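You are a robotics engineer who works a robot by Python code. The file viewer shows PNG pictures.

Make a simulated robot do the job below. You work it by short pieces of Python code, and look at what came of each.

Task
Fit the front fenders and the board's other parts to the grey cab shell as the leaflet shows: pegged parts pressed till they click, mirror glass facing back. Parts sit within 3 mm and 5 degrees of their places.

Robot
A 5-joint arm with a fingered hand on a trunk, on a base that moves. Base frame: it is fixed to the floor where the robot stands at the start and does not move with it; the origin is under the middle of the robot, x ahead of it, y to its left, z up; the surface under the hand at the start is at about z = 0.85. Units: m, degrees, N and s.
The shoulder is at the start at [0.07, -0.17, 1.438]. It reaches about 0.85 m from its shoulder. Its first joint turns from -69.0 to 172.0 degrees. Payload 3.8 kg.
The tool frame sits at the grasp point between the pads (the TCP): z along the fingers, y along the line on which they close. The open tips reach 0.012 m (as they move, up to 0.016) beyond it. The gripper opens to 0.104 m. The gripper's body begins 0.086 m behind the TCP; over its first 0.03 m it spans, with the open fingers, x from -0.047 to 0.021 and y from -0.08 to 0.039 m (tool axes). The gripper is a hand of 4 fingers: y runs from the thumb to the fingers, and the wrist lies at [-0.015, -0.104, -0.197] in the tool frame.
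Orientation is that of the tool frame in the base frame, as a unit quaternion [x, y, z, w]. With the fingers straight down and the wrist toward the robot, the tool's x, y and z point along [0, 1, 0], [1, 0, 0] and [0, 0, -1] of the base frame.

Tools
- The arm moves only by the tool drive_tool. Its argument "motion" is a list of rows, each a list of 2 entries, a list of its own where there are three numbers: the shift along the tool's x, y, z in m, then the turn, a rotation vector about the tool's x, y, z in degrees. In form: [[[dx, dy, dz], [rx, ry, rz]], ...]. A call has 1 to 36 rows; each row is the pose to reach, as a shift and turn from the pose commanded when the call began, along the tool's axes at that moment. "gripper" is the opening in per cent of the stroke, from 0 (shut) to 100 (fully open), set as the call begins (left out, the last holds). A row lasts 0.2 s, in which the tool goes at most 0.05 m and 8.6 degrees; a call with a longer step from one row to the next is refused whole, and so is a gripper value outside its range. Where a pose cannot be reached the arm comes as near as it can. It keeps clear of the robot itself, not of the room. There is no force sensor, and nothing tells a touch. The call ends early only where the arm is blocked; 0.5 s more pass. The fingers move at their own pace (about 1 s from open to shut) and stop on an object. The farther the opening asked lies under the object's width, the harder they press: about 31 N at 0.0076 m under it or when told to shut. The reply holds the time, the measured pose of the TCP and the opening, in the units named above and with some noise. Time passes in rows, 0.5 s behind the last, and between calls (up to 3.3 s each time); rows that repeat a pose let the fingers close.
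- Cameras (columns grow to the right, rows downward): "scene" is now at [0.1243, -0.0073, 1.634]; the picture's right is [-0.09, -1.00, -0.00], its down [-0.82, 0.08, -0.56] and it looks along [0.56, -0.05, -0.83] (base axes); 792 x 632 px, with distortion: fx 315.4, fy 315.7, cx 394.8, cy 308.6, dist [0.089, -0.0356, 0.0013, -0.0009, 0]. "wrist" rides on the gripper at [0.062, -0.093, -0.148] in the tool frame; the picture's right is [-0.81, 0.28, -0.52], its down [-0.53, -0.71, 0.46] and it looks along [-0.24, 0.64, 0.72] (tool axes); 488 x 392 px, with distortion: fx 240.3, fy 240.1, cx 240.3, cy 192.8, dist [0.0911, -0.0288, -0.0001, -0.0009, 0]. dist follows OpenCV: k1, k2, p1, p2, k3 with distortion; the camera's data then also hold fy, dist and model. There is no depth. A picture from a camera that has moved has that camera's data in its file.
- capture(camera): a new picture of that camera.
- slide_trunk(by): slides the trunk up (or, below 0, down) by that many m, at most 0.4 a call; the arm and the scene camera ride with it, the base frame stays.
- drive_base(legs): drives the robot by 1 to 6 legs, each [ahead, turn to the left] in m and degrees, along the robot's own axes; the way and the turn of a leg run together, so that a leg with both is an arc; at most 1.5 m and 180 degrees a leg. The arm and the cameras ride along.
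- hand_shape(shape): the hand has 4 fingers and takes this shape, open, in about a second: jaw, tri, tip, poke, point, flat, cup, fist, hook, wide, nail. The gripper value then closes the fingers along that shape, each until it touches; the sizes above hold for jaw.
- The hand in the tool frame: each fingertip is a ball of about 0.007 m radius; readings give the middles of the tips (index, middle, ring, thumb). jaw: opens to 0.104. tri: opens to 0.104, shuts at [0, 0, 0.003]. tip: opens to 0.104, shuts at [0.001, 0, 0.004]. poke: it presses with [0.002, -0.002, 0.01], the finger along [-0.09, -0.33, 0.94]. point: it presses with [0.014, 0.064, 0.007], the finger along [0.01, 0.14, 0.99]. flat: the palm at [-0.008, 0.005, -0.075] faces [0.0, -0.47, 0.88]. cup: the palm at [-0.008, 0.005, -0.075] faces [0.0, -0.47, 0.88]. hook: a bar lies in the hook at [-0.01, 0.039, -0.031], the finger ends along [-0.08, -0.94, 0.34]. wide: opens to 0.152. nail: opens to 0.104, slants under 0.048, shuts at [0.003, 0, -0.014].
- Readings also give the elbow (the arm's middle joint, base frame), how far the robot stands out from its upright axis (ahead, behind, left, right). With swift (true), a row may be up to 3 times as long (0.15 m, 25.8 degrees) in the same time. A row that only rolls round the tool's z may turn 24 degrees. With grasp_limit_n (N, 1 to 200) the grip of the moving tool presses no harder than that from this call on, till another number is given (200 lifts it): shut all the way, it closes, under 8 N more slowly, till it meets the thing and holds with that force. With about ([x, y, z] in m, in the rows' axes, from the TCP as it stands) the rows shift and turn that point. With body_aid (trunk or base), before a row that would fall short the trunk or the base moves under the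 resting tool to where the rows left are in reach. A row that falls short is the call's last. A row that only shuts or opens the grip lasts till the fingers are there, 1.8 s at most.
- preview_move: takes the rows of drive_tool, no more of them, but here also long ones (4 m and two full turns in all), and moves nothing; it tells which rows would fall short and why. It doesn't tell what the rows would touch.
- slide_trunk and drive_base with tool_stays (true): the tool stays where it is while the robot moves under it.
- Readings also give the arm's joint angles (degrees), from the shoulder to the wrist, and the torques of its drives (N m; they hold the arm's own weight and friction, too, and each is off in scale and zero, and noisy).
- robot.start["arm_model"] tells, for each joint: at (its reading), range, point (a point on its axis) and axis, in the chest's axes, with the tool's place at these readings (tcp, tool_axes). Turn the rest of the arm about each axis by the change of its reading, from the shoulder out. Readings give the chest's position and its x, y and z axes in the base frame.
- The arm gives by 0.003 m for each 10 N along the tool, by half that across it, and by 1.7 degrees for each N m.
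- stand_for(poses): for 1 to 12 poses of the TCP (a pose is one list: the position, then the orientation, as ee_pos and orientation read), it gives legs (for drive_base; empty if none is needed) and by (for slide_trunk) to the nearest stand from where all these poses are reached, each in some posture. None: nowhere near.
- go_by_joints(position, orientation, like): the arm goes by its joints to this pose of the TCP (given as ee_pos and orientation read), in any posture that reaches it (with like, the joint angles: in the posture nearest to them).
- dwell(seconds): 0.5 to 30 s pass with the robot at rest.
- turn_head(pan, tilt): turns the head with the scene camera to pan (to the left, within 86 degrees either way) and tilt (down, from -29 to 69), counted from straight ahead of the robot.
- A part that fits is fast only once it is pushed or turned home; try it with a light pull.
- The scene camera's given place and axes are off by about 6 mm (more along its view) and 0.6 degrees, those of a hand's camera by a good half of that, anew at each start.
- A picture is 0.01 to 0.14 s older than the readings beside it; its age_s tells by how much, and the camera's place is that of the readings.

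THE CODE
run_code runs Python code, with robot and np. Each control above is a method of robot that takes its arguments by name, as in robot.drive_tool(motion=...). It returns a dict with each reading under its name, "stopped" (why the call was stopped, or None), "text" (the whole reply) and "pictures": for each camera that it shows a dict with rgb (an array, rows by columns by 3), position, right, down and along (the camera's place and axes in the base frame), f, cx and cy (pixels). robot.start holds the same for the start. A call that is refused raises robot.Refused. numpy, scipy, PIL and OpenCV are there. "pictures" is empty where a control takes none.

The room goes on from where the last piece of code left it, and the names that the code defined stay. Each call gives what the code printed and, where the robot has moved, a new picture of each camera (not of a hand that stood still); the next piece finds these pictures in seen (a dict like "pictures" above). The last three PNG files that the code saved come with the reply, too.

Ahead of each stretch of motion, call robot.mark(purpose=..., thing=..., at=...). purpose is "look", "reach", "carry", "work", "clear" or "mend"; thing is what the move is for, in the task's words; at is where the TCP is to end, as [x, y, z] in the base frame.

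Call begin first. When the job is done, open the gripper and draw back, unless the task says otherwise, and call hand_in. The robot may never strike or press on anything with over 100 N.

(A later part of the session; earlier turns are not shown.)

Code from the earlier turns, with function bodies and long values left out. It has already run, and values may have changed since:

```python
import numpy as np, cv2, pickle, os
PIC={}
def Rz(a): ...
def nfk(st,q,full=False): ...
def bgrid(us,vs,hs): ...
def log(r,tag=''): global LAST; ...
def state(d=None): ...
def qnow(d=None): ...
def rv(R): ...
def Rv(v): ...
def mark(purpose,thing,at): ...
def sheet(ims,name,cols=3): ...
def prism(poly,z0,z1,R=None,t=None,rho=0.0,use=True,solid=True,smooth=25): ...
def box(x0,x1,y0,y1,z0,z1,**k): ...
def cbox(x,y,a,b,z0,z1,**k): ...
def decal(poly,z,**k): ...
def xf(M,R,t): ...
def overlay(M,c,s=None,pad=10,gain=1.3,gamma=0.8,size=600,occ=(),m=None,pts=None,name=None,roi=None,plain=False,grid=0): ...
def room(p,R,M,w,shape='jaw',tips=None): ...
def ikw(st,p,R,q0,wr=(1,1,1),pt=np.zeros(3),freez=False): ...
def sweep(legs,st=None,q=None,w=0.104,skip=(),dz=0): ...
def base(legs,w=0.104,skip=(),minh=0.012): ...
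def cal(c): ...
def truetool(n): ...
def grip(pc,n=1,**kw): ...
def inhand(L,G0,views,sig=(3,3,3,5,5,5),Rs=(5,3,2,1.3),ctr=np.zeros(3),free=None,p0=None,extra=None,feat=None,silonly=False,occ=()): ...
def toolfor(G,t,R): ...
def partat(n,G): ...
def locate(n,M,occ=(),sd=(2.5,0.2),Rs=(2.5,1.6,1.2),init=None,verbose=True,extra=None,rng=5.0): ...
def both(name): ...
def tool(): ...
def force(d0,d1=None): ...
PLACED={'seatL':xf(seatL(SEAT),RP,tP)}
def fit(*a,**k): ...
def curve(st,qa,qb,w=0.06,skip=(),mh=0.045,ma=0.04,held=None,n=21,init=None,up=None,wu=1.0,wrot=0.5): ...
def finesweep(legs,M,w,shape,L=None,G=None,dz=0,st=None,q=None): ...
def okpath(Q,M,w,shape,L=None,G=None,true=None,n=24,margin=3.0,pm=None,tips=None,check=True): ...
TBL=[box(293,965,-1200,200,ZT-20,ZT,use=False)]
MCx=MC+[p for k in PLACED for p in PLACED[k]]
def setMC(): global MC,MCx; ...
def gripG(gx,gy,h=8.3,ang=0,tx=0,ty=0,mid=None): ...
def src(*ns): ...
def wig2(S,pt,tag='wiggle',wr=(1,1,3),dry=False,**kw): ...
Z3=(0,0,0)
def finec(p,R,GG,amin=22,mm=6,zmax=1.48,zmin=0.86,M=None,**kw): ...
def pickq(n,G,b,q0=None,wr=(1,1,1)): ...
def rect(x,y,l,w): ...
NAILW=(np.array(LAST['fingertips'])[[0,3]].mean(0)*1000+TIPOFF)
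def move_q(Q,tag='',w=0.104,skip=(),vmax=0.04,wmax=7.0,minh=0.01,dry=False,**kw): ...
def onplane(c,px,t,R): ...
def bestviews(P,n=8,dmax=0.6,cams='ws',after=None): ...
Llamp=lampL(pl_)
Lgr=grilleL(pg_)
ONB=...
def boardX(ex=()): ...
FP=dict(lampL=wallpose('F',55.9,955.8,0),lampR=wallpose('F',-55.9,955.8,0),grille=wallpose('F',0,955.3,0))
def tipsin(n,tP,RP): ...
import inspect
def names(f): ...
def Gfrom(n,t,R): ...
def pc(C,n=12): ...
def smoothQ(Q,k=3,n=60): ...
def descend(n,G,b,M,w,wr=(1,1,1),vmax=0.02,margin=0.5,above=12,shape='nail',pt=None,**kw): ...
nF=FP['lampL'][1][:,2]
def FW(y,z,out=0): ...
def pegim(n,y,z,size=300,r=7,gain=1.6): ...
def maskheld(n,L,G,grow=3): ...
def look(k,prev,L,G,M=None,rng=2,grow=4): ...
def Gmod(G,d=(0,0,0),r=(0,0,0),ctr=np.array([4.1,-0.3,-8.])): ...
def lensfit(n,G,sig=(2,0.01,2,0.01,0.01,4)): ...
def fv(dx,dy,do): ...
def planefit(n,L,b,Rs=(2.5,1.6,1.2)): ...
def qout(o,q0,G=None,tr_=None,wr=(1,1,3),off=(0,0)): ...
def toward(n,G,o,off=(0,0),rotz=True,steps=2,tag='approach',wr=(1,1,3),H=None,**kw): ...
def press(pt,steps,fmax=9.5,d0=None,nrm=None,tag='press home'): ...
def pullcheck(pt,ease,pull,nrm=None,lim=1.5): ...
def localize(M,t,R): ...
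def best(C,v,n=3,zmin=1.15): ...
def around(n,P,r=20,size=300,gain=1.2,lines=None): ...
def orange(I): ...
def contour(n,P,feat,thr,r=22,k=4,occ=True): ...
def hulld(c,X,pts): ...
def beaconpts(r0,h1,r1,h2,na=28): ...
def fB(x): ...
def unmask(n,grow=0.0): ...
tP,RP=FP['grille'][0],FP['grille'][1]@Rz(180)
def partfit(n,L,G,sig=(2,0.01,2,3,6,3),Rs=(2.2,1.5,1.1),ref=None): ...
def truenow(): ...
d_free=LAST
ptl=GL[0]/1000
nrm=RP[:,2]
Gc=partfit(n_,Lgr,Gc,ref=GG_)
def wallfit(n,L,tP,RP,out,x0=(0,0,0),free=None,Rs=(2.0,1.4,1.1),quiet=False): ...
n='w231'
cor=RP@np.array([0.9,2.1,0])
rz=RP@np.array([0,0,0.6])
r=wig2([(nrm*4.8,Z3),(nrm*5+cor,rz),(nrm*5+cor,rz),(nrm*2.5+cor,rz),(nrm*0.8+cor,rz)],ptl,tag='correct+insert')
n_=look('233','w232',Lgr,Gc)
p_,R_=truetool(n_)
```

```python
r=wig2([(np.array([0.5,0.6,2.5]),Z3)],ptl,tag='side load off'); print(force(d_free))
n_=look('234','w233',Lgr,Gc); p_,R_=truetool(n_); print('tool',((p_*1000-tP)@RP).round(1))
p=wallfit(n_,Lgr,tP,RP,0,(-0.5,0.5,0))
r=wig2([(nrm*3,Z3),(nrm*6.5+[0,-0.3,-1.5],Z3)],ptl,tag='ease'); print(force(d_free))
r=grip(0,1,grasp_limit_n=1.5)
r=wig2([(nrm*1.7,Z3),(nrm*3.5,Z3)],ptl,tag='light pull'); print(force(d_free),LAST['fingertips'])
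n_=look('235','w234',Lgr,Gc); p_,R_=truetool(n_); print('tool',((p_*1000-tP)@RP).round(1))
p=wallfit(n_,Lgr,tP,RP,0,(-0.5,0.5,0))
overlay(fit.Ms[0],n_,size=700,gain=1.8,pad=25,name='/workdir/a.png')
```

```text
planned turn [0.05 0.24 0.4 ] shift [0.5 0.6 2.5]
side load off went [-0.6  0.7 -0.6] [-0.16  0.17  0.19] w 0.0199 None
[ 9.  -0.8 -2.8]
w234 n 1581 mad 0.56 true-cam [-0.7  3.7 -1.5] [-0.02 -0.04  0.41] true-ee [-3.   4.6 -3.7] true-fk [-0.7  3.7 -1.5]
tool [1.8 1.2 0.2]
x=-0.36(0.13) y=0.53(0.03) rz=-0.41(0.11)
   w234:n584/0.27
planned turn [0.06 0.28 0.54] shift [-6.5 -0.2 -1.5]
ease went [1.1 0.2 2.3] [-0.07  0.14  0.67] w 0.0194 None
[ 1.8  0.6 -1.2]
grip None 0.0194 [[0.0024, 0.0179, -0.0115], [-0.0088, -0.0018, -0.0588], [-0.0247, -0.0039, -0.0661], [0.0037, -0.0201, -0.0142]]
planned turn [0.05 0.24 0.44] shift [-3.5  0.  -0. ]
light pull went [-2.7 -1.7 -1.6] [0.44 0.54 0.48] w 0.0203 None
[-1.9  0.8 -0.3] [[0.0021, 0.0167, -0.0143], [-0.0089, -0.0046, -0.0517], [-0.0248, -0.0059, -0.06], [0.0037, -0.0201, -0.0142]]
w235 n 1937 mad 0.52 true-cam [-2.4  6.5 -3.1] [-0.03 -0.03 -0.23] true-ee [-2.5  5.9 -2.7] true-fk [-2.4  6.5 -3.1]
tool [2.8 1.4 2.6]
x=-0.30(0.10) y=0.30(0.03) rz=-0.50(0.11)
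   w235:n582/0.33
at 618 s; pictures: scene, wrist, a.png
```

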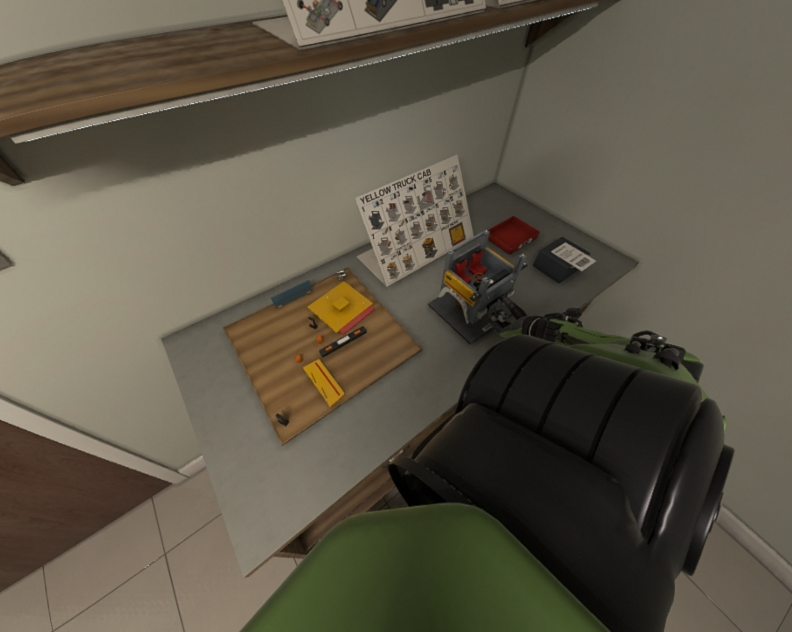

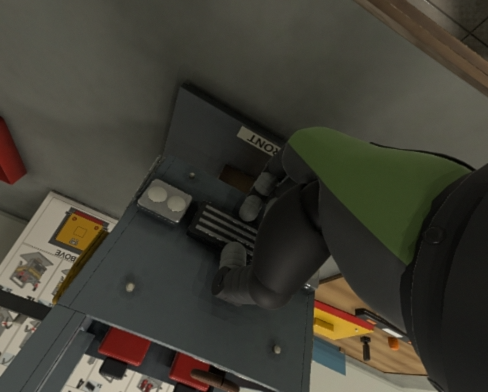

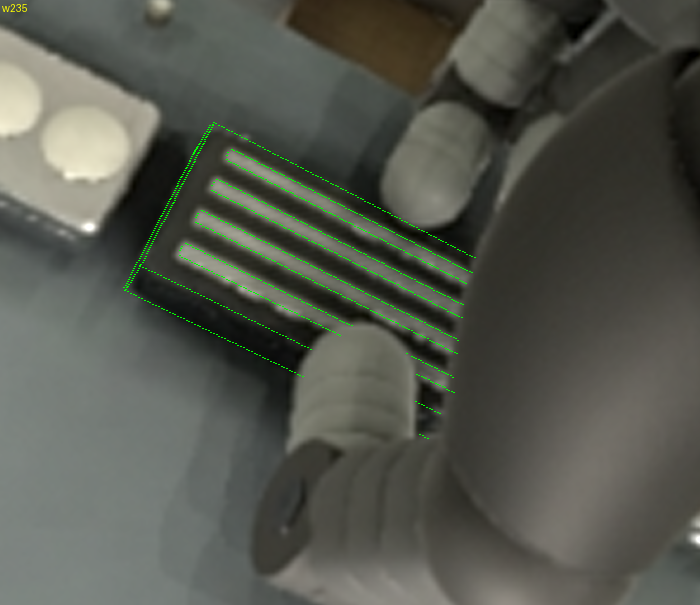

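```python
PLACED['grille']=xf(Lgr,RP,tP); ONB.pop('grille'); setMC()
st=state(); GH=bgrid([st[0]],[st[1]],np.arange(-60,100,1.0))
for tx in (2,-2):
    G_=gripG(-0.3,0,h=14.0,ang=0,tx=tx,mid=NAILW); p2,R2_=toolfor(G_,*FP['panel']); T_=np.array([[2.3+1.7,28.5,-13.5],[3.7,-30.5,-14.1]]); print(tx,((T_-G_[0])@G_[1]).round(1).tolist(),room(p2*1000,R2_,MCx,42,'nail'))
```

```text
2 [[0.8, -28.7, 12.9], [0.5, 30.3, 15.6]] {'index': -0.8, 'middle': 8.0, 'ring': 12.7, 'thumb': 7.7, 'palm': 59.8, 'wrist': 106.0, 'cam': 136.4}
-2 [[0.8, -28.7, 14.9], [0.5, 30.3, 13.4]] {'index': 1.2, 'middle': 10.4, 'ring': 15.0, 'thumb': 5.8, 'palm': 62.2, 'wrist': 104.2, 'cam': 130.7}
at 618 s; pictures: none, as the robot has not moved
```

```python
GPn=gripG(-0.3,0,h=14.0,ang=0,tx=-2,mid=NAILW); pG,RG=toolfor(GPn,*ONB['panel'][1])
C=finec(pG,RG,GH,hc=-0.06); pc(C[C[:,3]>1.42])
p2,R2_=toolfor(GPn,*FP['panel']); C2=finec(p2,R2_,GH,hc=-0.06); pc(C2[C2[:,3]>1.43])
stP=st.copy(); stP[2]=48.0; qG=ikw(stP,pG,RG,np.array([-3,28,75,-97,129.])); print(qG,rv(RG.T@nfk(stP,qG)[1])); qpre=ikw(stP,pG+[0,0,0.05],RG,qG); print(qpre,nfk(st,qpre)[0])
p0,R0=tool(); q1=ikw(st,p0+nF*0.03,R0,qnow())
Q=smoothQ([q1]+curve(st,q1,qpre,w=0.047,mh=0.035),1.2); P=np.array([nfk(st,q)[0] for q in Q]); print((P[::6]*1000).round(0))
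okpath(Q,MCx+TBL+boardX(),47,'nail',true=truetool('w235'),margin=3,check=False)
legs=[[0,stP[2]-st[2]]]; print(sweep(legs,q=qpre,w=0.047,skip=('parts',)),finesweep(legs,MCx+boardX(),47,'nail',q=qpre))
move_q(Q,'to panel',w=0.047,skip=('cab',),dry=True)
```

```text
[ -3.9684  27.7588  72.2989 -95.6133 131.2571] [ 0.5672 -0.2361  0.1561]
[  -6.9585   30.4594   84.3931 -105.9512  131.6682] [ 0.3558 -0.4033  0.9029]
[[ 404. -597.  956.]
 [ 362. -618.  940.]
 [ 333. -632.  927.]
 [ 315. -633.  920.]
 [ 308. -621.  917.]
 [ 304. -595.  914.]
 [ 301. -561.  910.]
 [ 299. -521.  904.]
 [ 308. -480.  899.]
 [ 334. -436.  898.]]
room {'index': (9.4, 0.0), 'middle': (10.4, 0.0), 'ring': (13.0, 0.0), 'thumb': (9.2, 0.0)} qm 9.0
fine sweep {'hand': 44.5}
{'hand': 0.041, 'arm': 0.115, 'umax': 0.025, 'end': array([ 0.0251,  0.0179, 48.    ,  1.4683])} 44.5
[26, 17] rows {'hand': 0.035, 'at': 0.36, 'arm': 0.07, 'self': 0.141, 'qm': 9.0} every row is in reach
at 618 s; pictures: scene, wrist
```

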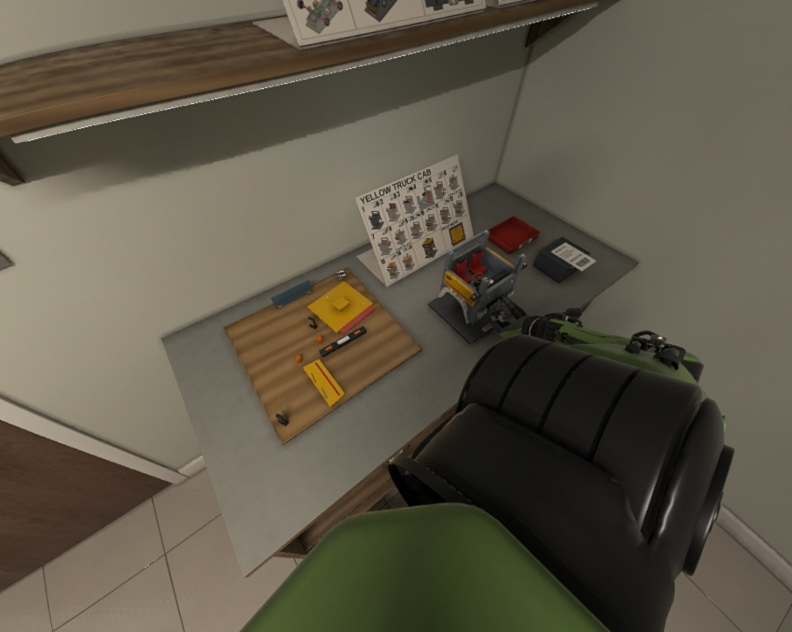

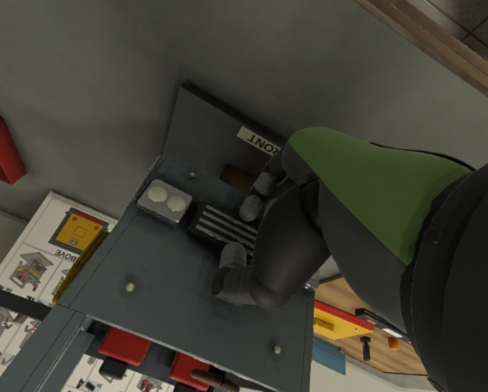

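```python
mark('reach','front panel',pG)
r=move_q(Q,'to panel',w=0.047,skip=('cab',),gripper=45,grasp_limit_n=200,wmax=8.0); assert not r['stopped']
r=base([[0,(47.7-state()[2])/0.99]],w=0.047,skip=('parts',))
w_,s_=both('236'); locate('w236',boardX(),rng=5); unmask('w236')
bL=planefit('w236',Lpan,ONB['panel'][1]); o=pickq('w236',GPn,bL)
overlay(boardX(),'w236',size=1000,gain=1.3,roi=(0,0,488,392),name='/workdir/a.png')
```

```text
[23, 15] rows {'hand': 0.035, 'at': 0.36, 'arm': 0.07, 'self': 0.141, 'qm': 9.0} every row is in reach
t 627.0 stop None | st [0.0249 0.0181 8.7088 1.4687] q [  -7.3   30.5   84.9 -105.9  131.8] 
  tcp [ 0.3545 -0.4012  0.904 ] y [-0.5936 -0.8014  0.0739] z [-0.0292 -0.0703 -0.9971] w 0.0482 nail
{'hand': 0.042, 'arm': 0.116, 'umax': 0.025, 'end': array([ 0.0249,  0.0181, 48.0939,  1.4687])}
base None [ 0.0247  0.0178 48.2007  1.4687]
w236 n 1118 mad 0.32 true-cam [-3.3  1.3 -1.9] [0.18 0.09 0.17] true-ee [-2.8  1.1 -1.1] true-fk [-3.3  1.3 -1.9]
u=-0.04(0.06) v=-0.02(0.03) yaw=0.11(0.05)
   w236:n393/0.17
[551.  -97.9 852.5] [[-3.7, -27.9, 64.4], [-5.0, 33.8, 60.8]]
z 1.4620 [ -4.2  28.5  73.6 -97.1 131.4] left [-0. -0. -0.] room (308.8, 348.8)
at 629 s; pictures: scene, wrist, a.png
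```

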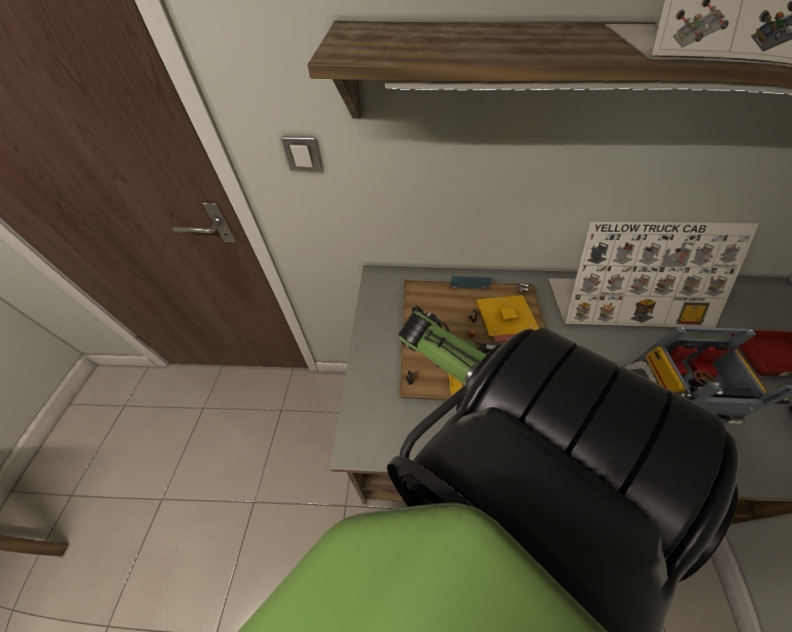

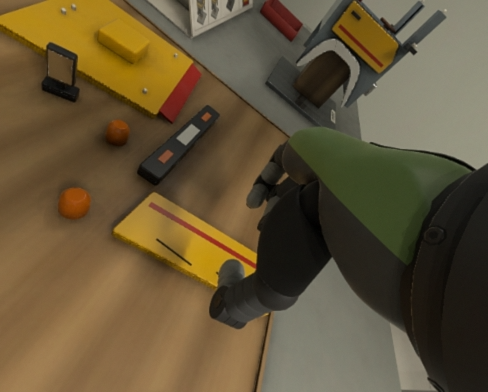

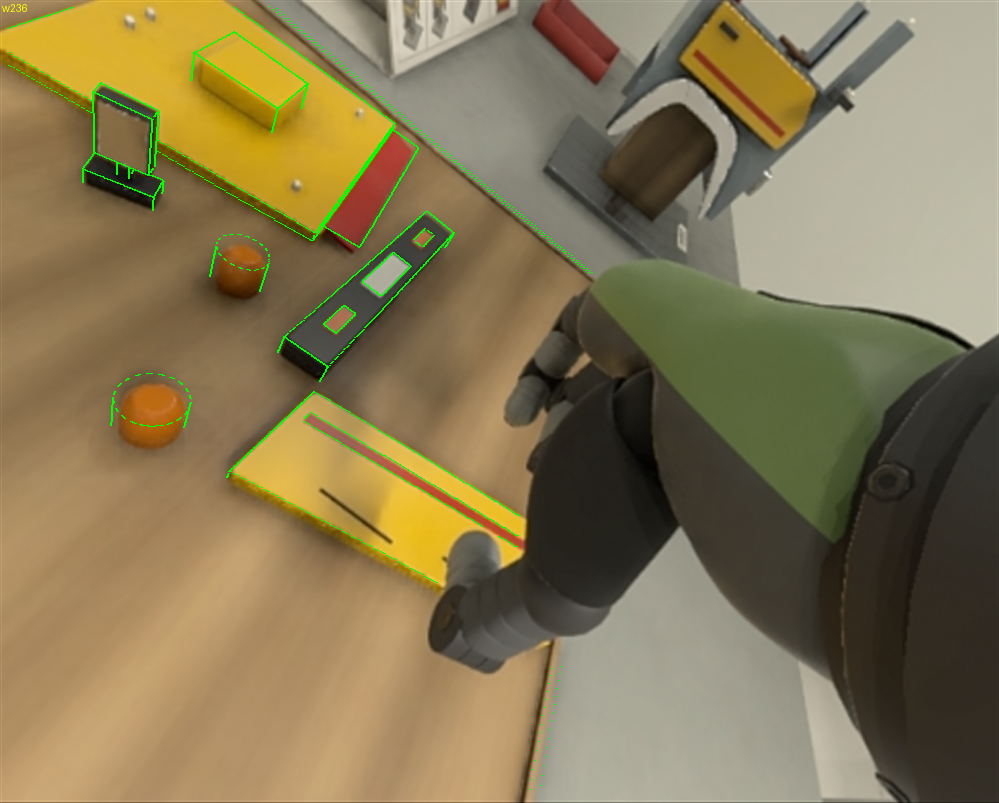

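```python
descend('w236',GPn,(bL[0]+[0,0,7],bL[1]),boardX(),46,above=12,pt=NAILW/1000)
n_=look('237','w236',Lpan,Gmod(GPn,(0,0,7)),M=boardX(('panel',))); bL=planefit(n_,Lpan,bL); G0=Gfrom(n_,*bL); print(G0[0].round(1),rv(G0[1]@GPn[1].T).round(1),GPn[0].round(1))
overlay(xf(Lpan,bL[1],bL[0]),n_,size=900,gain=1.4,roi=(110,150,330,330),name='/workdir/a.png')
```

```text
left [-0.02  0.01 -0.  ]
room {'index': (7.9, 1.0), 'middle': (17.6, 1.0), 'ring': (22.2, 1.0), 'thumb': (4.8, 1.0)} qm 9.2
[4] rows {'hand': 0.329, 'at': 0.99, 'arm': 0.07, 'self': 0.131, 'qm': 9.2} every row is in reach
t 630.5 stop None | st [ 0.0248  0.0182 48.1263  1.4687] q [ -4.4  28.4  73.8 -97.2 131.2] 
  tcp [ 0.5492 -0.0997  0.8617] y [ 0.0346 -0.9987  0.0385] z [ 0.0008 -0.0385 -0.9993] w 0.0482 nail
w237 n 598 mad 0.38 true-cam [-2.9  2.3  0.6] [0.27 0.36 0.14] true-ee [-2.8  1.5  0. ] true-fk [-2.9  2.3  0.6]
u=-0.12(0.07) v=-0.18(0.05) yaw=0.32(0.08)
   w237:n368/0.44
[550.8 -98.1 852.5] [[-1.4, -30.6, 23.4], [-1.2, 31.2, 22.1]]
[ 4.5 -0.3  9.2] [-0.1  0.6 -0.2] [ 3.2 -0.7  0.4]
at 630 s; pictures: scene, wrist, a.png
```

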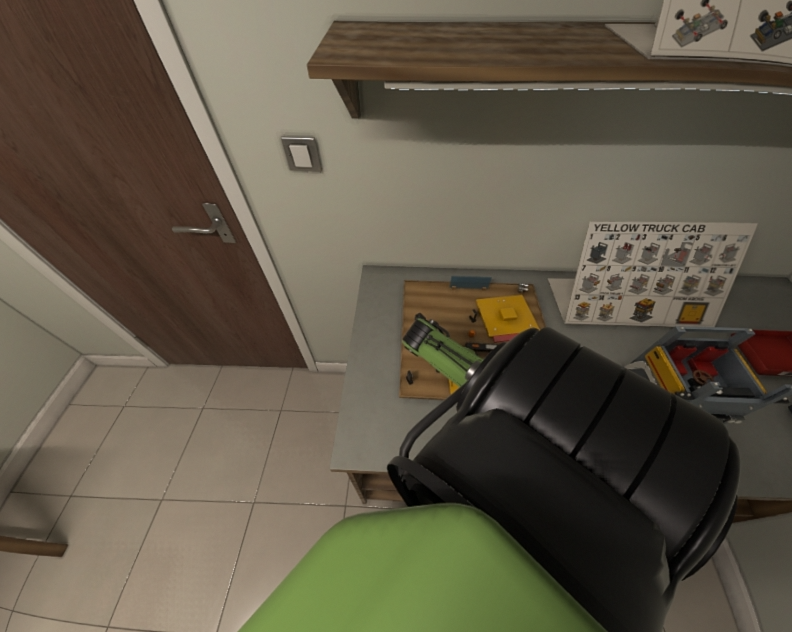

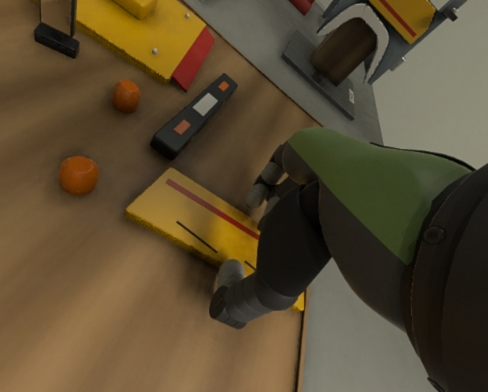

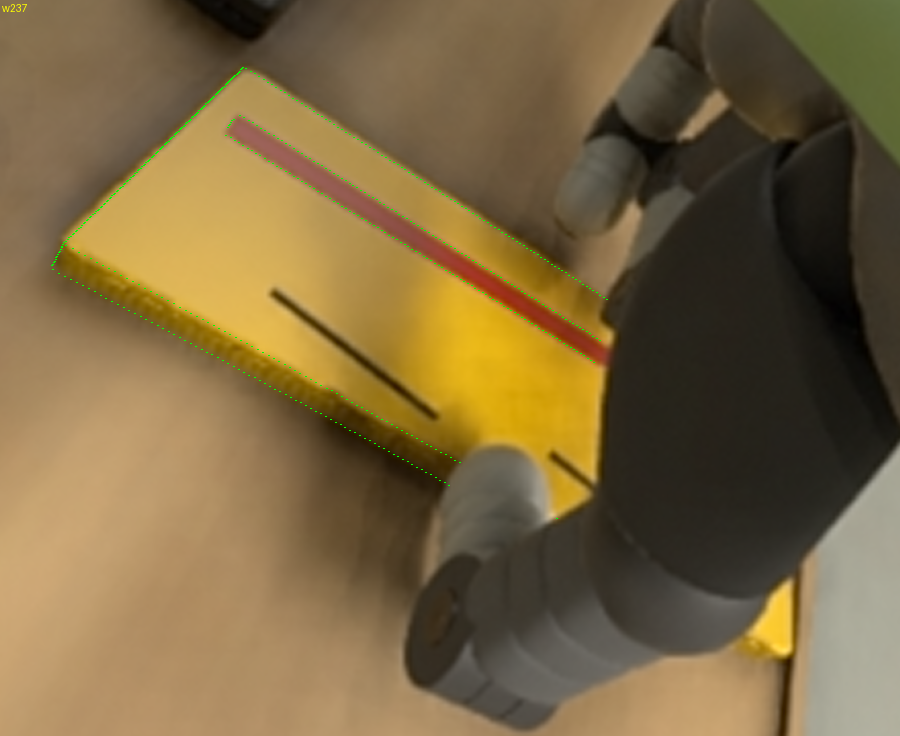

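```python
p_,R_=truetool(n_); dv=R_@np.array([1.0,0.4,8.3]); print(dv)
r=wig2([(dv*[1,1,0.5],Z3),(dv,Z3)],NAILW/1000,tag='down'); d_free=LAST
n_=look('238','w237',Lpan,GPn,M=boardX(('panel',))); bL=planefit(n_,Lpan,bL); G0=Gfrom(n_,*bL); print(G0[0].round(1),rv(G0[1]@GPn[1].T).round(1),GPn[0].round(1),force(PIC['w237']['read']))
overlay(xf(Lpan,bL[1],bL[0]),n_,size=900,gain=1.4,roi=(110,150,330,330),name='/workdir/a.png')
```

```text
[ 0.9425 -0.6424 -8.2915]
planned turn [ 0.46  0.21 -0.02] shift [ 0.9 -0.6 -8.3]
down went [ 2.3 -0.1 -7.9] [ 0.58 -0.01  0.05] w 0.0482 None
w238 n 589 mad 0.49 true-cam [-3.3  3.2  0.8] [0.3  0.49 0.21] true-ee [-3.2  2.7  1.1] true-fk [-3.3  3.2  0.8]
u=-0.10(0.05) v=0.17(0.05) yaw=-0.07(0.08)
   w238:n366/0.35
[550.7 -97.9 852.5] [[0.6, -30.1, 15.4], [0.7, 31.7, 14.7]]
[2.5 0.7 1.5] [-0.7  0.6 -0.1] [ 3.2 -0.7  0.4] [-0.3  0.7  1. ]
at 631 s; pictures: scene, wrist, a.png
```

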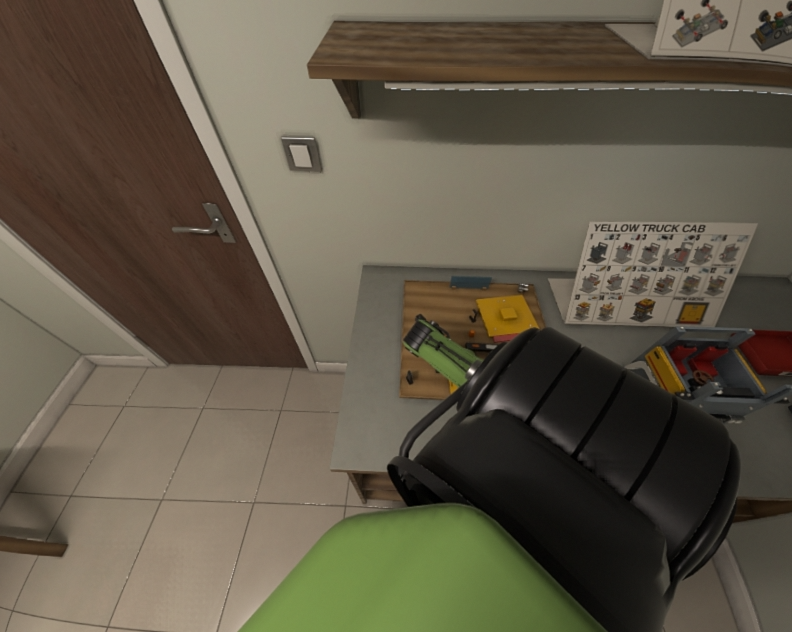

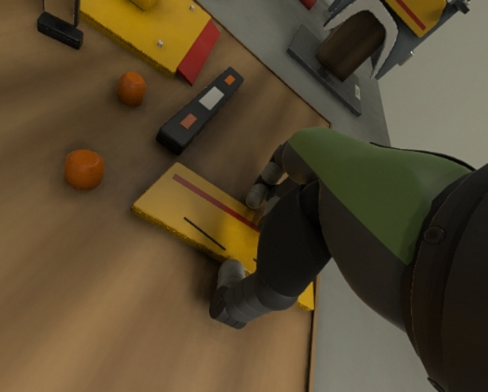

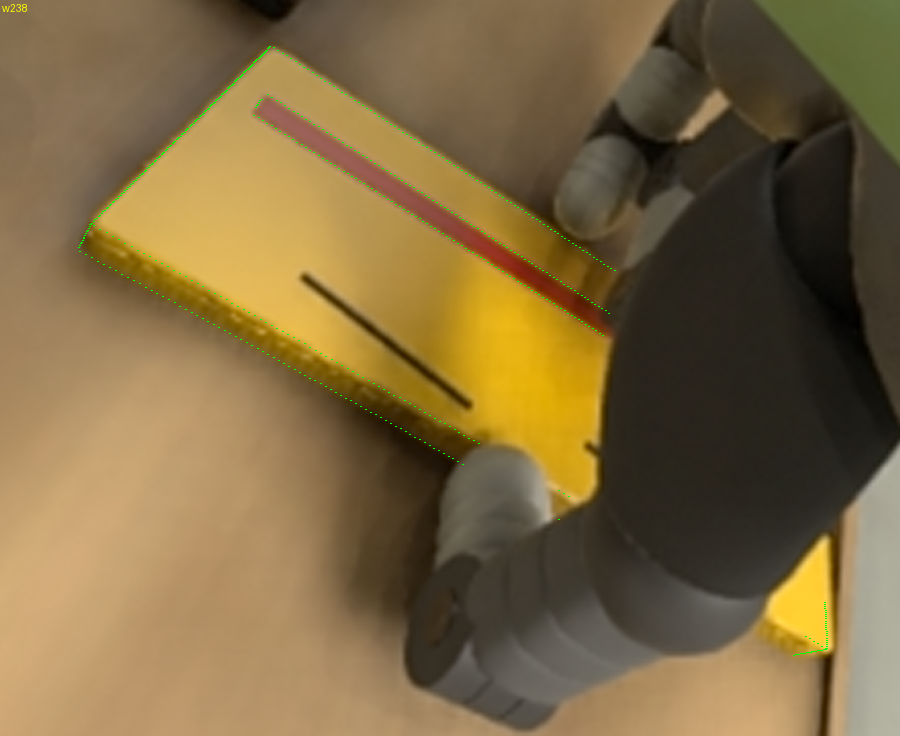

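```python
r=grip(0,1,grasp_limit_n=5); r=grip(0,1,grasp_limit_n=15); print(force(d_free))
n_=look('239','w238',Lpan,G0,M=boardX(('panel',))); bL=planefit(n_,Lpan,bL); G0=Gfrom(n_,*bL); print(G0[0].round(1),rv(G0[1]@GPn[1].T).round(1))
# add the wipers to the model from this picture
c=cal(n_); s9=900/220
def onface(px,z): 
    P=onplane(c,np.array(px,float),bL[0]+[0,0,z],bL[1]); return P
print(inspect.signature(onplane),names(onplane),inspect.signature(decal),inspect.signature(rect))
tP,RP=FP['panel']; pT_,RT_=toolfor(G0,tP,RP); mark('carry','front panel',pT_)
r=wig2([(np.array([0,0,z]),Z3) for z in (6,14,25)],NAILW/1000,tag='lift'); assert r['gripper_width']>0.035
n_=look('240','w239',Lpan,G0,M=boardX(('panel',))); GL=partfit(n_,Lpan,G0,sig=(2,1,2,2,6,3),ref=GPn)
overlay(xf(Lpan,*partat(n_,GL)[::-1]),n_,size=900,gain=1.4,roi=(110,150,330,330),name='/workdir/a.png')
```

```text
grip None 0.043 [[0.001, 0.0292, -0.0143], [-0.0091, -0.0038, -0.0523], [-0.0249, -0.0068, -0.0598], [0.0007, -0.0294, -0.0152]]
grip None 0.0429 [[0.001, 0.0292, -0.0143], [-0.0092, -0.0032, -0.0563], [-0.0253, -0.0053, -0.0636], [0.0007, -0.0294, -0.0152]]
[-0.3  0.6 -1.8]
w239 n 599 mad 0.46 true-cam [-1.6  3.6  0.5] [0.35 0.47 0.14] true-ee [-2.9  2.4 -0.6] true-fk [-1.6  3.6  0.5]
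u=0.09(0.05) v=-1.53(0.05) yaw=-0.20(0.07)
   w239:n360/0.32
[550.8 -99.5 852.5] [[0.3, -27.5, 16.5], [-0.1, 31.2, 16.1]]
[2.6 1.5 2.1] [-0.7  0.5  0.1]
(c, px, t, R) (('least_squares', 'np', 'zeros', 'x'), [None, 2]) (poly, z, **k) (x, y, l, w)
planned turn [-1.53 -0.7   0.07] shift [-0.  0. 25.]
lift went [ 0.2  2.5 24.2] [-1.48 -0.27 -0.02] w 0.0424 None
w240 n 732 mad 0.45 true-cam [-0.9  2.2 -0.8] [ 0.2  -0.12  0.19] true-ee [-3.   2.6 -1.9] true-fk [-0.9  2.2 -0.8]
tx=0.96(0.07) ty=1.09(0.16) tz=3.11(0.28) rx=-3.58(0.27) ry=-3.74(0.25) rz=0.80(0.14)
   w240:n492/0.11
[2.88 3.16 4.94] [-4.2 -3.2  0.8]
at 634 s; pictures: scene, wrist, a.png
```

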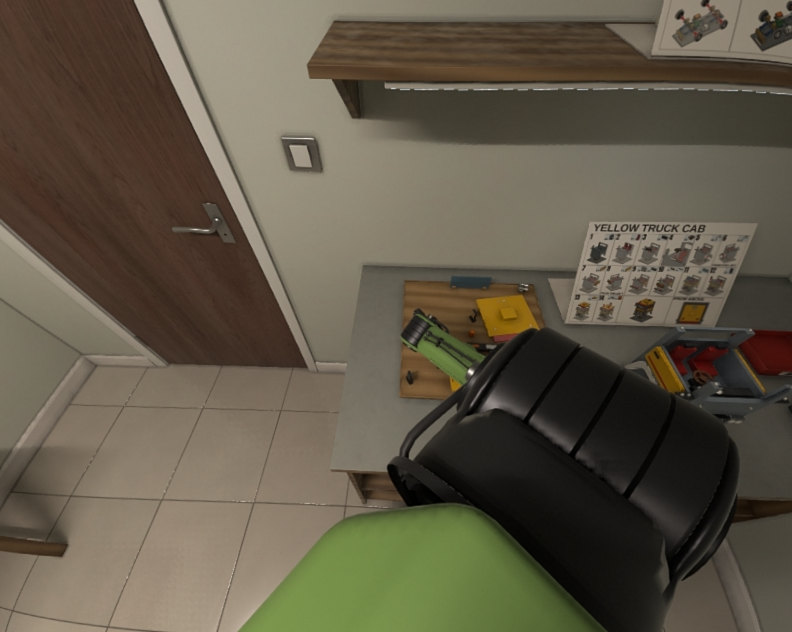

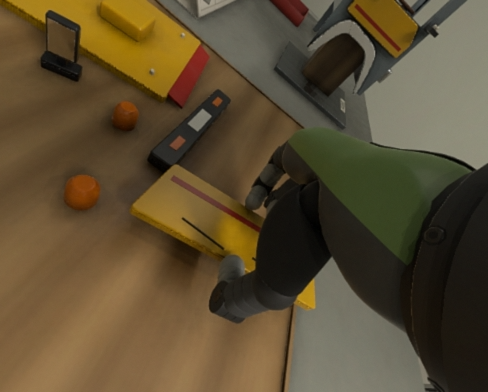

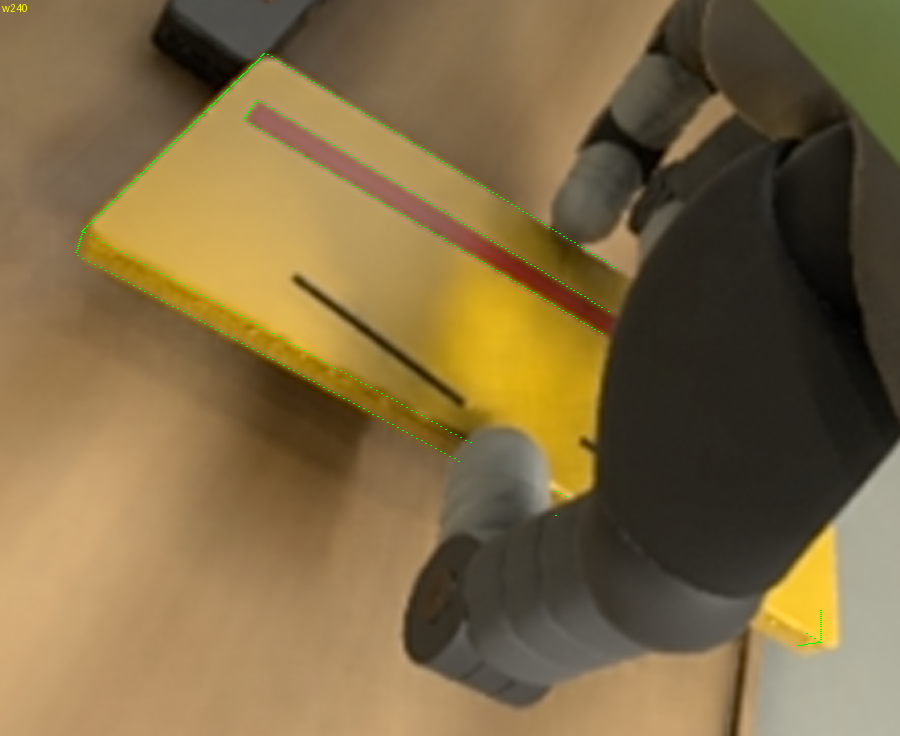

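```python
b238=(np.array([550.7,-97.9,852.5]),bL[1]); c=cal('w238')
for px in ((183.8,217.5),(225.2,249.5),(253.2,258.6)): print(onplane(c,np.array(px),b238[0]+[0,0,9.3],b238[1]).round(1))
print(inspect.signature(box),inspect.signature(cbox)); src('decal'); src('rect')
vs=[v[1] for v in bestviews(np.array([551,-97.9,858]),16,cams='w')]; print(vs)
```

```text
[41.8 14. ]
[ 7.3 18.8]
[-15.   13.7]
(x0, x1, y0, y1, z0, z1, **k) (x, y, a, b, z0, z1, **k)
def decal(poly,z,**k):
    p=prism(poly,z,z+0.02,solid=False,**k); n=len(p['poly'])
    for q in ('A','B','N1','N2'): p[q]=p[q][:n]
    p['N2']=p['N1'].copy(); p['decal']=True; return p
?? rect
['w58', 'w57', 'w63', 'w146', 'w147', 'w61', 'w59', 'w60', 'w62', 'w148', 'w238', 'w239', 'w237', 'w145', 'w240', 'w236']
at 634 s; pictures: none, as the robot has not moved
```

```python
def panelL(p):
    H=p['H']/2; L=[prism([(p['x0'],-H),(p['x1'],-H),(p['x2'],H),(p['x3'],H)],0,p['t'])]
    L.append(decal([(p['sx']-p['sl']/2,p['sy']-p['sw']/2),(p['sx']+p['sl']/2,p['sy']-p['sw']/2),(p['sx']+p['sl']/2,p['sy']+p['sw']/2),(p['sx']-p['sl']/2,p['sy']+p['sw']/2)],p['t']+p['dz']))
    for cx in (p['wa'],p['wb']):
        P=np.array([(-1,-1),(1,-1),(1,1),(-1,1)])*[p['wl']/2,p['ww']/2]; P=P@Rz(p['wr'])[:2,:2].T+[cx,p['wy']]; L.append(decal(P,p['t']+p['dz']+0.3))
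    return L
pp=dict(u=551.0,v=-97.9,yaw=1.95,H=47.41,t=8.99,x0=-66.1,x1=65.82,x2=71.47,x3=-72.36,sx=0.,sy=-10.69,sl=124.14,sw=5.25,dz=0.3,wa=24.6,wb=-32.3,wy=16.3,wl=35.,ww=1.6,wr=-8.,z=852.5)
VW=['w58','w57','w63','w146','w61','w59','w238','w237','w236']
for n in VW:
    if PIC[n].get('own') is not None: unmask(n,0.5)
BX=boardX(('panel',))
sg=dict(u=1,v=1,yaw=1,H=1,t=1,x0=2,x1=2,x2=2,x3=2,sx=2,sy=1,sl=2,sw=1,dz=0.3,wa=2,wb=2,wy=1,wl=2,ww=0.5,wr=2)
pp2=fit(lambda p:xf(panelL(p),Rz(p['yaw']),np.array([p['u'],p['v'],p['z']])),pp,sg,VW,Rs=(3,2,1.4,1.1),own=np.array([1.0]*3+[0.1]*3))
sheet([overlay(M,c,size=450,gain=1.3) for M,c in zip(fit.Ms,fit.cams)],'/workdir/a.png',4)
```

```text
u=550.99(0.64) v=-97.89(0.33) yaw=2.01(0.04) H=47.51(0.09) t=7.71(0.08) x0=-66.75(0.63) x1=65.65(0.63) x2=71.56(0.63) x3=-72.45(0.64) sx=-0.31(0.62) sy=-10.65(0.02) sl=124.92(0.31) sw=5.07(0.02) dz=0.44(0.03) wa=24.80(0.62) wb=-31.42(0.63) wy=16.46(0.03) wl=34.92(0.19) ww=1.94(0.02) wr=-8.39(0.06)
   w58:n679/0.12 w57:n656/0.12 w63:n616/0.11 w146:n753/0.14 w61:n832/0.11 w59:n634/0.12 w238:n423/0.13 w237:n441/0.14 w236:n451/0.10
   own w58 [-0.03  0.01  0.01  0.06  0.01 -0.04]
   own w57 [ 0.03 -0.07 -0.05  0.05  0.01 -0.05]
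   own w63 [ 0.13  0.22  0.01  0.06  0.04 -0.03]
   own w146 [ 0.12  0.7  -0.36  0.02 -0.05 -0.08]
   own w61 [ 0.04  0.07 -0.25  0.06  0.07 -0.02]
   own w59 [ 0.23 -0.12 -0.28  0.04 -0.01 -0.03]
   own w238 [-0.98  0.17  1.51 -0.06 -0.01  0.18]
   own w237 [-0.7   0.36  0.85 -0.07 -0.03  0.17]
   own w236 [-0.02  0.41 -0.83 -0.03  0.    0.01]
at 634 s; pictures: a.png
```

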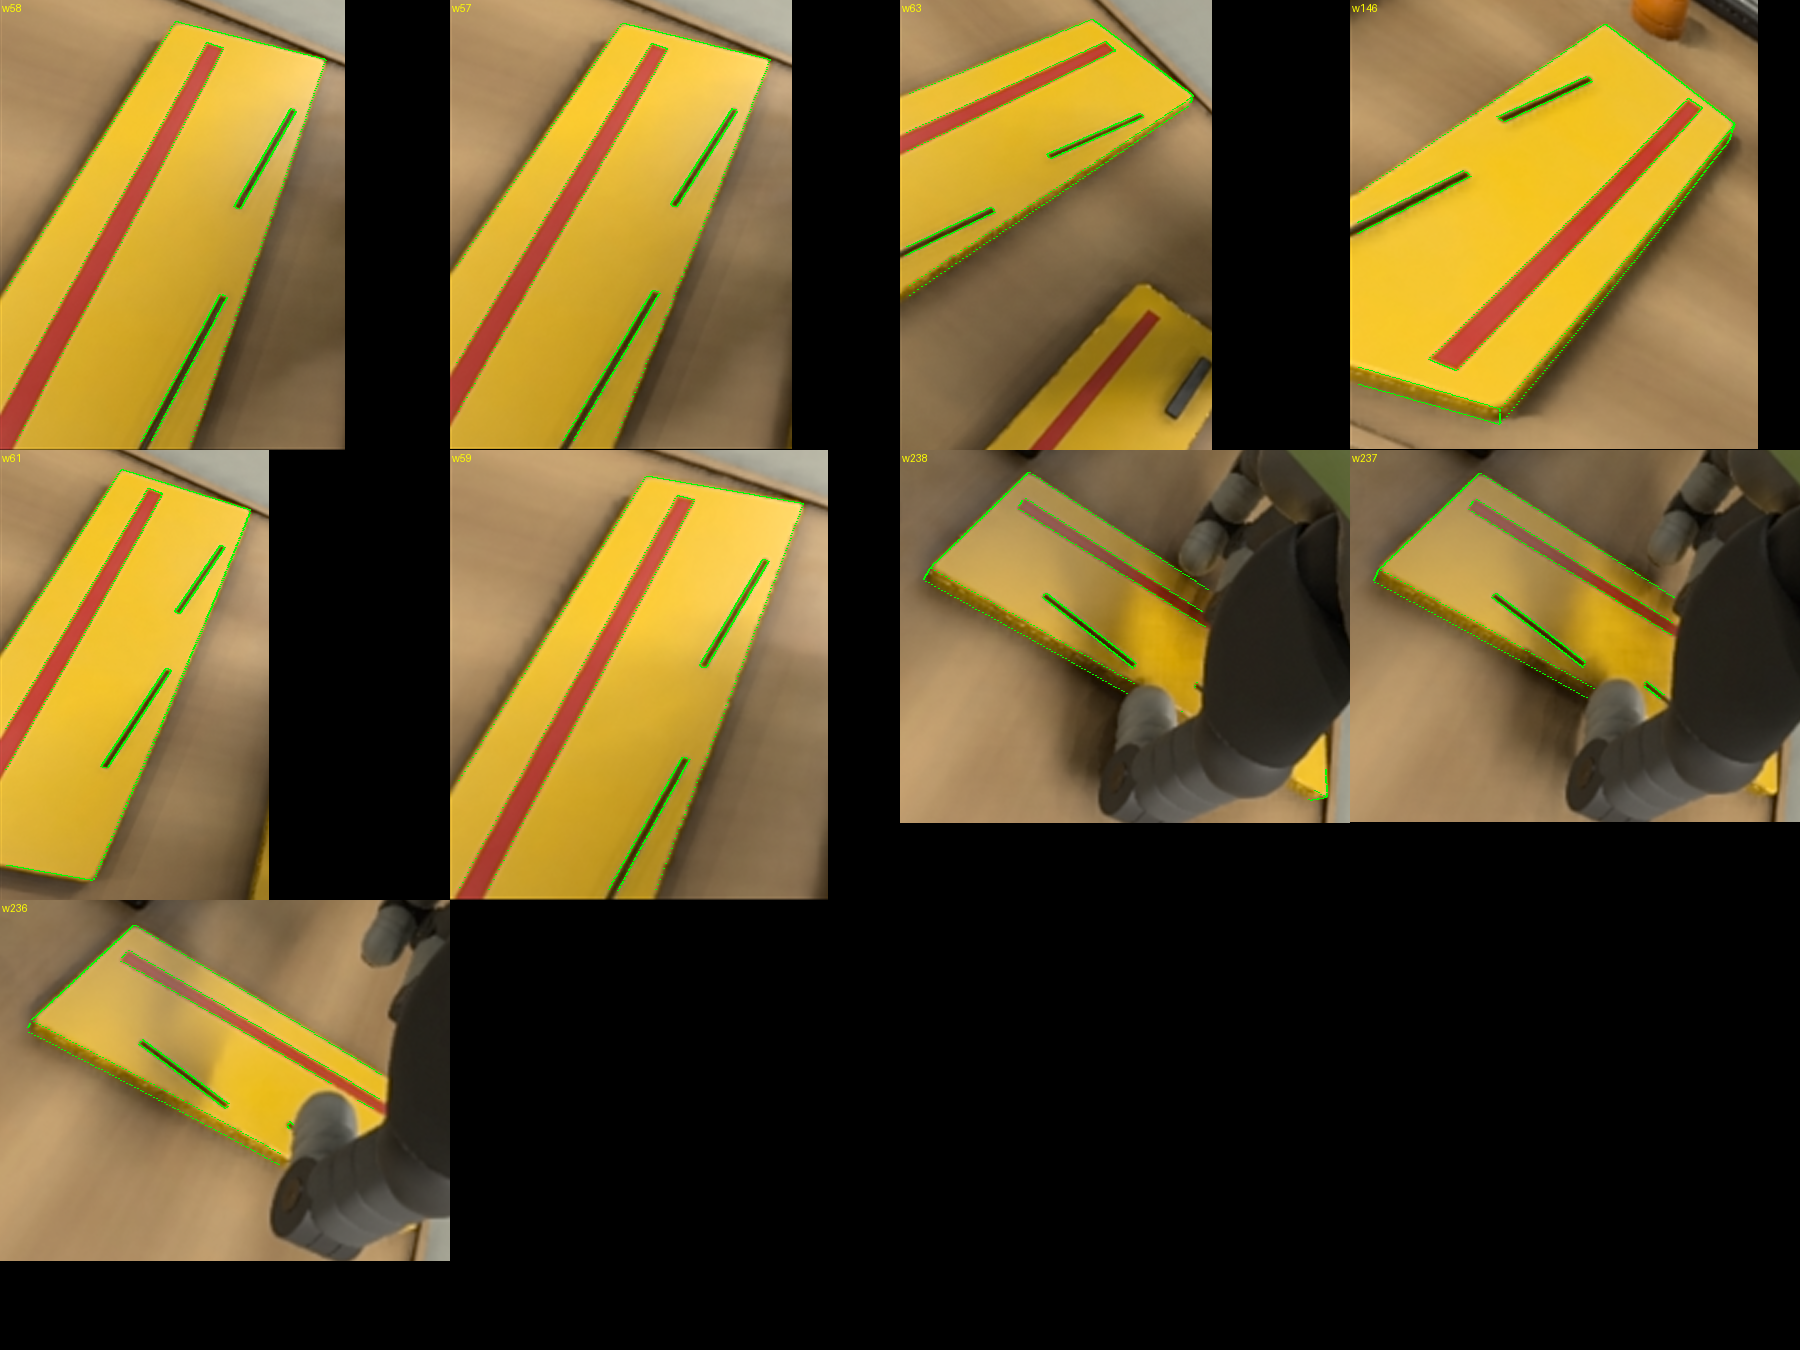

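```python
pq=dict(pp2); xc=(pq['x0']+pq['x1']+pq['x2']+pq['x3'])/4
for k in ('x0','x1','x2','x3','sx','wa','wb'): pq[k]-=xc
pq['t']+=0.6; Lpan=panelL(pq); print(xc,{k:round(v,1) for k,v in pq.items()})
unmask('w240',-1.0)
Gs=(np.array([3.0,0.8,1.5]),G0[1])
for ry in (0,-3):
    G2=inhand(Lpan,Gmod(Gs,(0,0,0),(0,ry,0)),['w240'],sig=(2,2,2,2,6,3),Rs=(4,2.5,1.6,1.1),ctr=np.array([4.1,-0.3,-8.])); print(G2[0].round(2),rv(G2[1]@GPn[1].T).round(1)); print(tipsin('w240',*partat('w240',G2))[1])
overlay(xf(Lpan,*partat('w240',G2)[::-1]),'w240',size=900,gain=1.4,roi=(110,150,330,330),name='/workdir/a.png')
```

```text
-0.49950190859256693 {'u': 551.0, 'v': -97.9, 'yaw': 2.0, 'H': 47.5, 't': 8.3, 'x0': -66.3, 'x1': 66.1, 'x2': 72.1, 'x3': -72.0, 'sx': 0.2, 'sy': -10.7, 'sl': 124.9, 'sw': 5.1, 'dz': 0.4, 'wa': 25.3, 'wb': -30.9, 'wy': 16.5, 'wl': 34.9, 'ww': 1.9, 'wr': -8.4, 'z': 852.5}
tx=-0.35(0.06) ty=0.45(0.11) tz=0.42(0.16) rx=-0.43(0.14) ry=-3.31(0.19) rz=0.59(0.12)
   w240:n601/0.19
[2.09 1.31 1.83] [-1.1 -2.8  0.7]
[[0.2, -27.7, 16.1], [0.2, 30.7, 15.3]]
tx=-0.35(0.06) ty=0.45(0.11) tz=0.42(0.15) rx=-0.47(0.14) ry=-0.34(0.19) rz=0.61(0.12)
   w240:n602/0.19
[2.08 1.31 1.83] [-1.1 -2.8  0.7]
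[[0.2, -27.7, 16.1], [0.2, 30.7, 15.3]]
at 634 s; pictures: a.png
```

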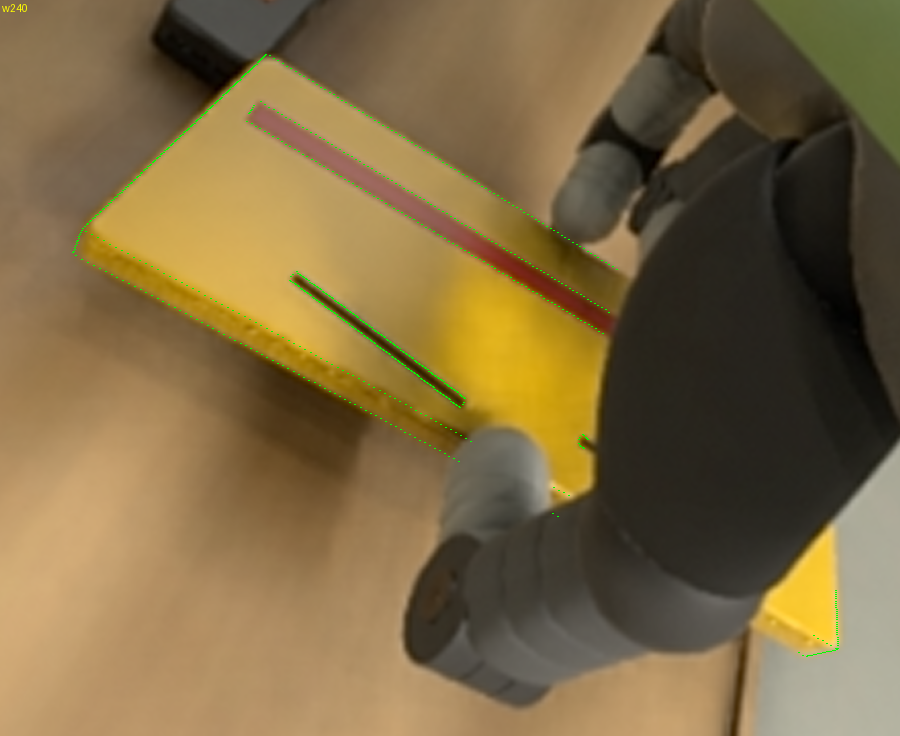

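```python
print(state(), qnow())
for n in ['toward','press','pullcheck','wallz','look','descend']:
    print(src(n))
```

```text
[ 0.023   0.018  48.1315  1.4686] [  -4.9   29.3   77.4 -100.8  131.2]
?? toward
None
?? press
None
?? pullcheck
None
?? wallz
None
?? look
None
?? descend
None
at 634 s; pictures: none, as the robot has not moved
```

```python
import inspect
import dis, glob
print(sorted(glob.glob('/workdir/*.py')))
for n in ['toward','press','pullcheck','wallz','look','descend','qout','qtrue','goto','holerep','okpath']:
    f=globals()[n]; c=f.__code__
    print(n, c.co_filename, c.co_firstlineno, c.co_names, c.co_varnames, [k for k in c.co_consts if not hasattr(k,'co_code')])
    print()
```

```text
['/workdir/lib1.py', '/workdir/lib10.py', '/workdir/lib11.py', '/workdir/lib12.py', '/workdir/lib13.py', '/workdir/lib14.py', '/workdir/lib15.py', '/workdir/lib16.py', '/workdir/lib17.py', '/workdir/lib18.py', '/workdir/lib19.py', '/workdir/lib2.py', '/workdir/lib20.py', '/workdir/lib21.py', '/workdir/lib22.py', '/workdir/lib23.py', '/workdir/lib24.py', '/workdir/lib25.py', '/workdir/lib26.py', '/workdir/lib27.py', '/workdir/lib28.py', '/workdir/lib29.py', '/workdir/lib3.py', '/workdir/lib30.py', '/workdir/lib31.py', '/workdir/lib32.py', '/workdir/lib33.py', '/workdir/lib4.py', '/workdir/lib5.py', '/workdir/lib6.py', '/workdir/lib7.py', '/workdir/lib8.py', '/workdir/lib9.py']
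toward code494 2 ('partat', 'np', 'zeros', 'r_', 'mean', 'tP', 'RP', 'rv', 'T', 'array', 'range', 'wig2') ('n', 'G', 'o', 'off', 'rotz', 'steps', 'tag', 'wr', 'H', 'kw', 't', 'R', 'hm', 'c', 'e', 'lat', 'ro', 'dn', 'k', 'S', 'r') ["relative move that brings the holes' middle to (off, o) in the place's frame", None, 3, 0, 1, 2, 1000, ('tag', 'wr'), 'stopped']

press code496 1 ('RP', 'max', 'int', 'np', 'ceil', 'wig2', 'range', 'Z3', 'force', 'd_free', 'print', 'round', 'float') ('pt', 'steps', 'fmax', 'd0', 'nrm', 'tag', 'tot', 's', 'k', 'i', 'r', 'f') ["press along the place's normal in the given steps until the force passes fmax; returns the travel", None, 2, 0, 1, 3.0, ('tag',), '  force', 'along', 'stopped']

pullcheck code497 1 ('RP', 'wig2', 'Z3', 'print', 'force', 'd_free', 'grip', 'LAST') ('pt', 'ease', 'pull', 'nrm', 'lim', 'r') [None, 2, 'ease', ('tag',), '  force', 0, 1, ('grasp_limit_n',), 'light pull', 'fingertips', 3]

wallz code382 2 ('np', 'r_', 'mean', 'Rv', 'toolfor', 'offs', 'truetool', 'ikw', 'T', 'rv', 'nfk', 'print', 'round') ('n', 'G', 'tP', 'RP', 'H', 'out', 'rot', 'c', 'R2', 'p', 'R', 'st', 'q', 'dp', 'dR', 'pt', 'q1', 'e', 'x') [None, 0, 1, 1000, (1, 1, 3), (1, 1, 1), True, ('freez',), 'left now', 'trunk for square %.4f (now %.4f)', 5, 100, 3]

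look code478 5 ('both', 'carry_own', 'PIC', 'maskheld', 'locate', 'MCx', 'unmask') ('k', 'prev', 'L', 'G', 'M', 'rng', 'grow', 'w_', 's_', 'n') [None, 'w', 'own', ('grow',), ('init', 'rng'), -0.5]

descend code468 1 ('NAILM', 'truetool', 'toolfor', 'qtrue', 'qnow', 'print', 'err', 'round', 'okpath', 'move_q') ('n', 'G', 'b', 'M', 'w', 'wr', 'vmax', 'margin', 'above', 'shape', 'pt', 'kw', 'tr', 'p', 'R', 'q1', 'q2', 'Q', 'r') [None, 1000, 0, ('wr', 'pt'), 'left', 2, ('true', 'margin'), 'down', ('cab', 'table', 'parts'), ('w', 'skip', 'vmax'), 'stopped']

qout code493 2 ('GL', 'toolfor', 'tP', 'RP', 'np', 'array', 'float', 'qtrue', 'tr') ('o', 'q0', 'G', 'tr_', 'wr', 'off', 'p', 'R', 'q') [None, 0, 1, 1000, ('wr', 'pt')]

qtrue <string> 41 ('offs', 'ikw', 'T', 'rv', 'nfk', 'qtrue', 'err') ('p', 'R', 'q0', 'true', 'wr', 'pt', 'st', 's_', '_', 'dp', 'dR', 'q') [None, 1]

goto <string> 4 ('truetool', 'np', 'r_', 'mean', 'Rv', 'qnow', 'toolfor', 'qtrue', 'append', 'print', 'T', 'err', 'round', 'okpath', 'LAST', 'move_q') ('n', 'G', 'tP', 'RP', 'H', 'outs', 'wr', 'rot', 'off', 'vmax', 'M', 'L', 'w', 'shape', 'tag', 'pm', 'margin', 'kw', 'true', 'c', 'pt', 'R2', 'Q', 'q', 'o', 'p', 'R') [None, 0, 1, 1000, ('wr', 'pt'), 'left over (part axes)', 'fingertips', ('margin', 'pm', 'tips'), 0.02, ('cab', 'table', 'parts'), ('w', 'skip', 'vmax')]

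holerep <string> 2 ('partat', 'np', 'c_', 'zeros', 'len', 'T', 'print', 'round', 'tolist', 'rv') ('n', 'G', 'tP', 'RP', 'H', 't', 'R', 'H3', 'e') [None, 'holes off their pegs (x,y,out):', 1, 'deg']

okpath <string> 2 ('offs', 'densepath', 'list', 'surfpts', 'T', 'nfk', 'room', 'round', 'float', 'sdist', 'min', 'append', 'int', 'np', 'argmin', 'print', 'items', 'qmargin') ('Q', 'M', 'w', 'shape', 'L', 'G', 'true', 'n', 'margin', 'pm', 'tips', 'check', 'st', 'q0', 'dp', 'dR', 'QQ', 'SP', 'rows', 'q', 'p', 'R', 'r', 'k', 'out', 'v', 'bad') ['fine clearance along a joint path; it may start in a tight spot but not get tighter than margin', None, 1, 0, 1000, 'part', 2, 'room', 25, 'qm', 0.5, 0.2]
at 634 s; pictures: none, as the robot has not moved
```

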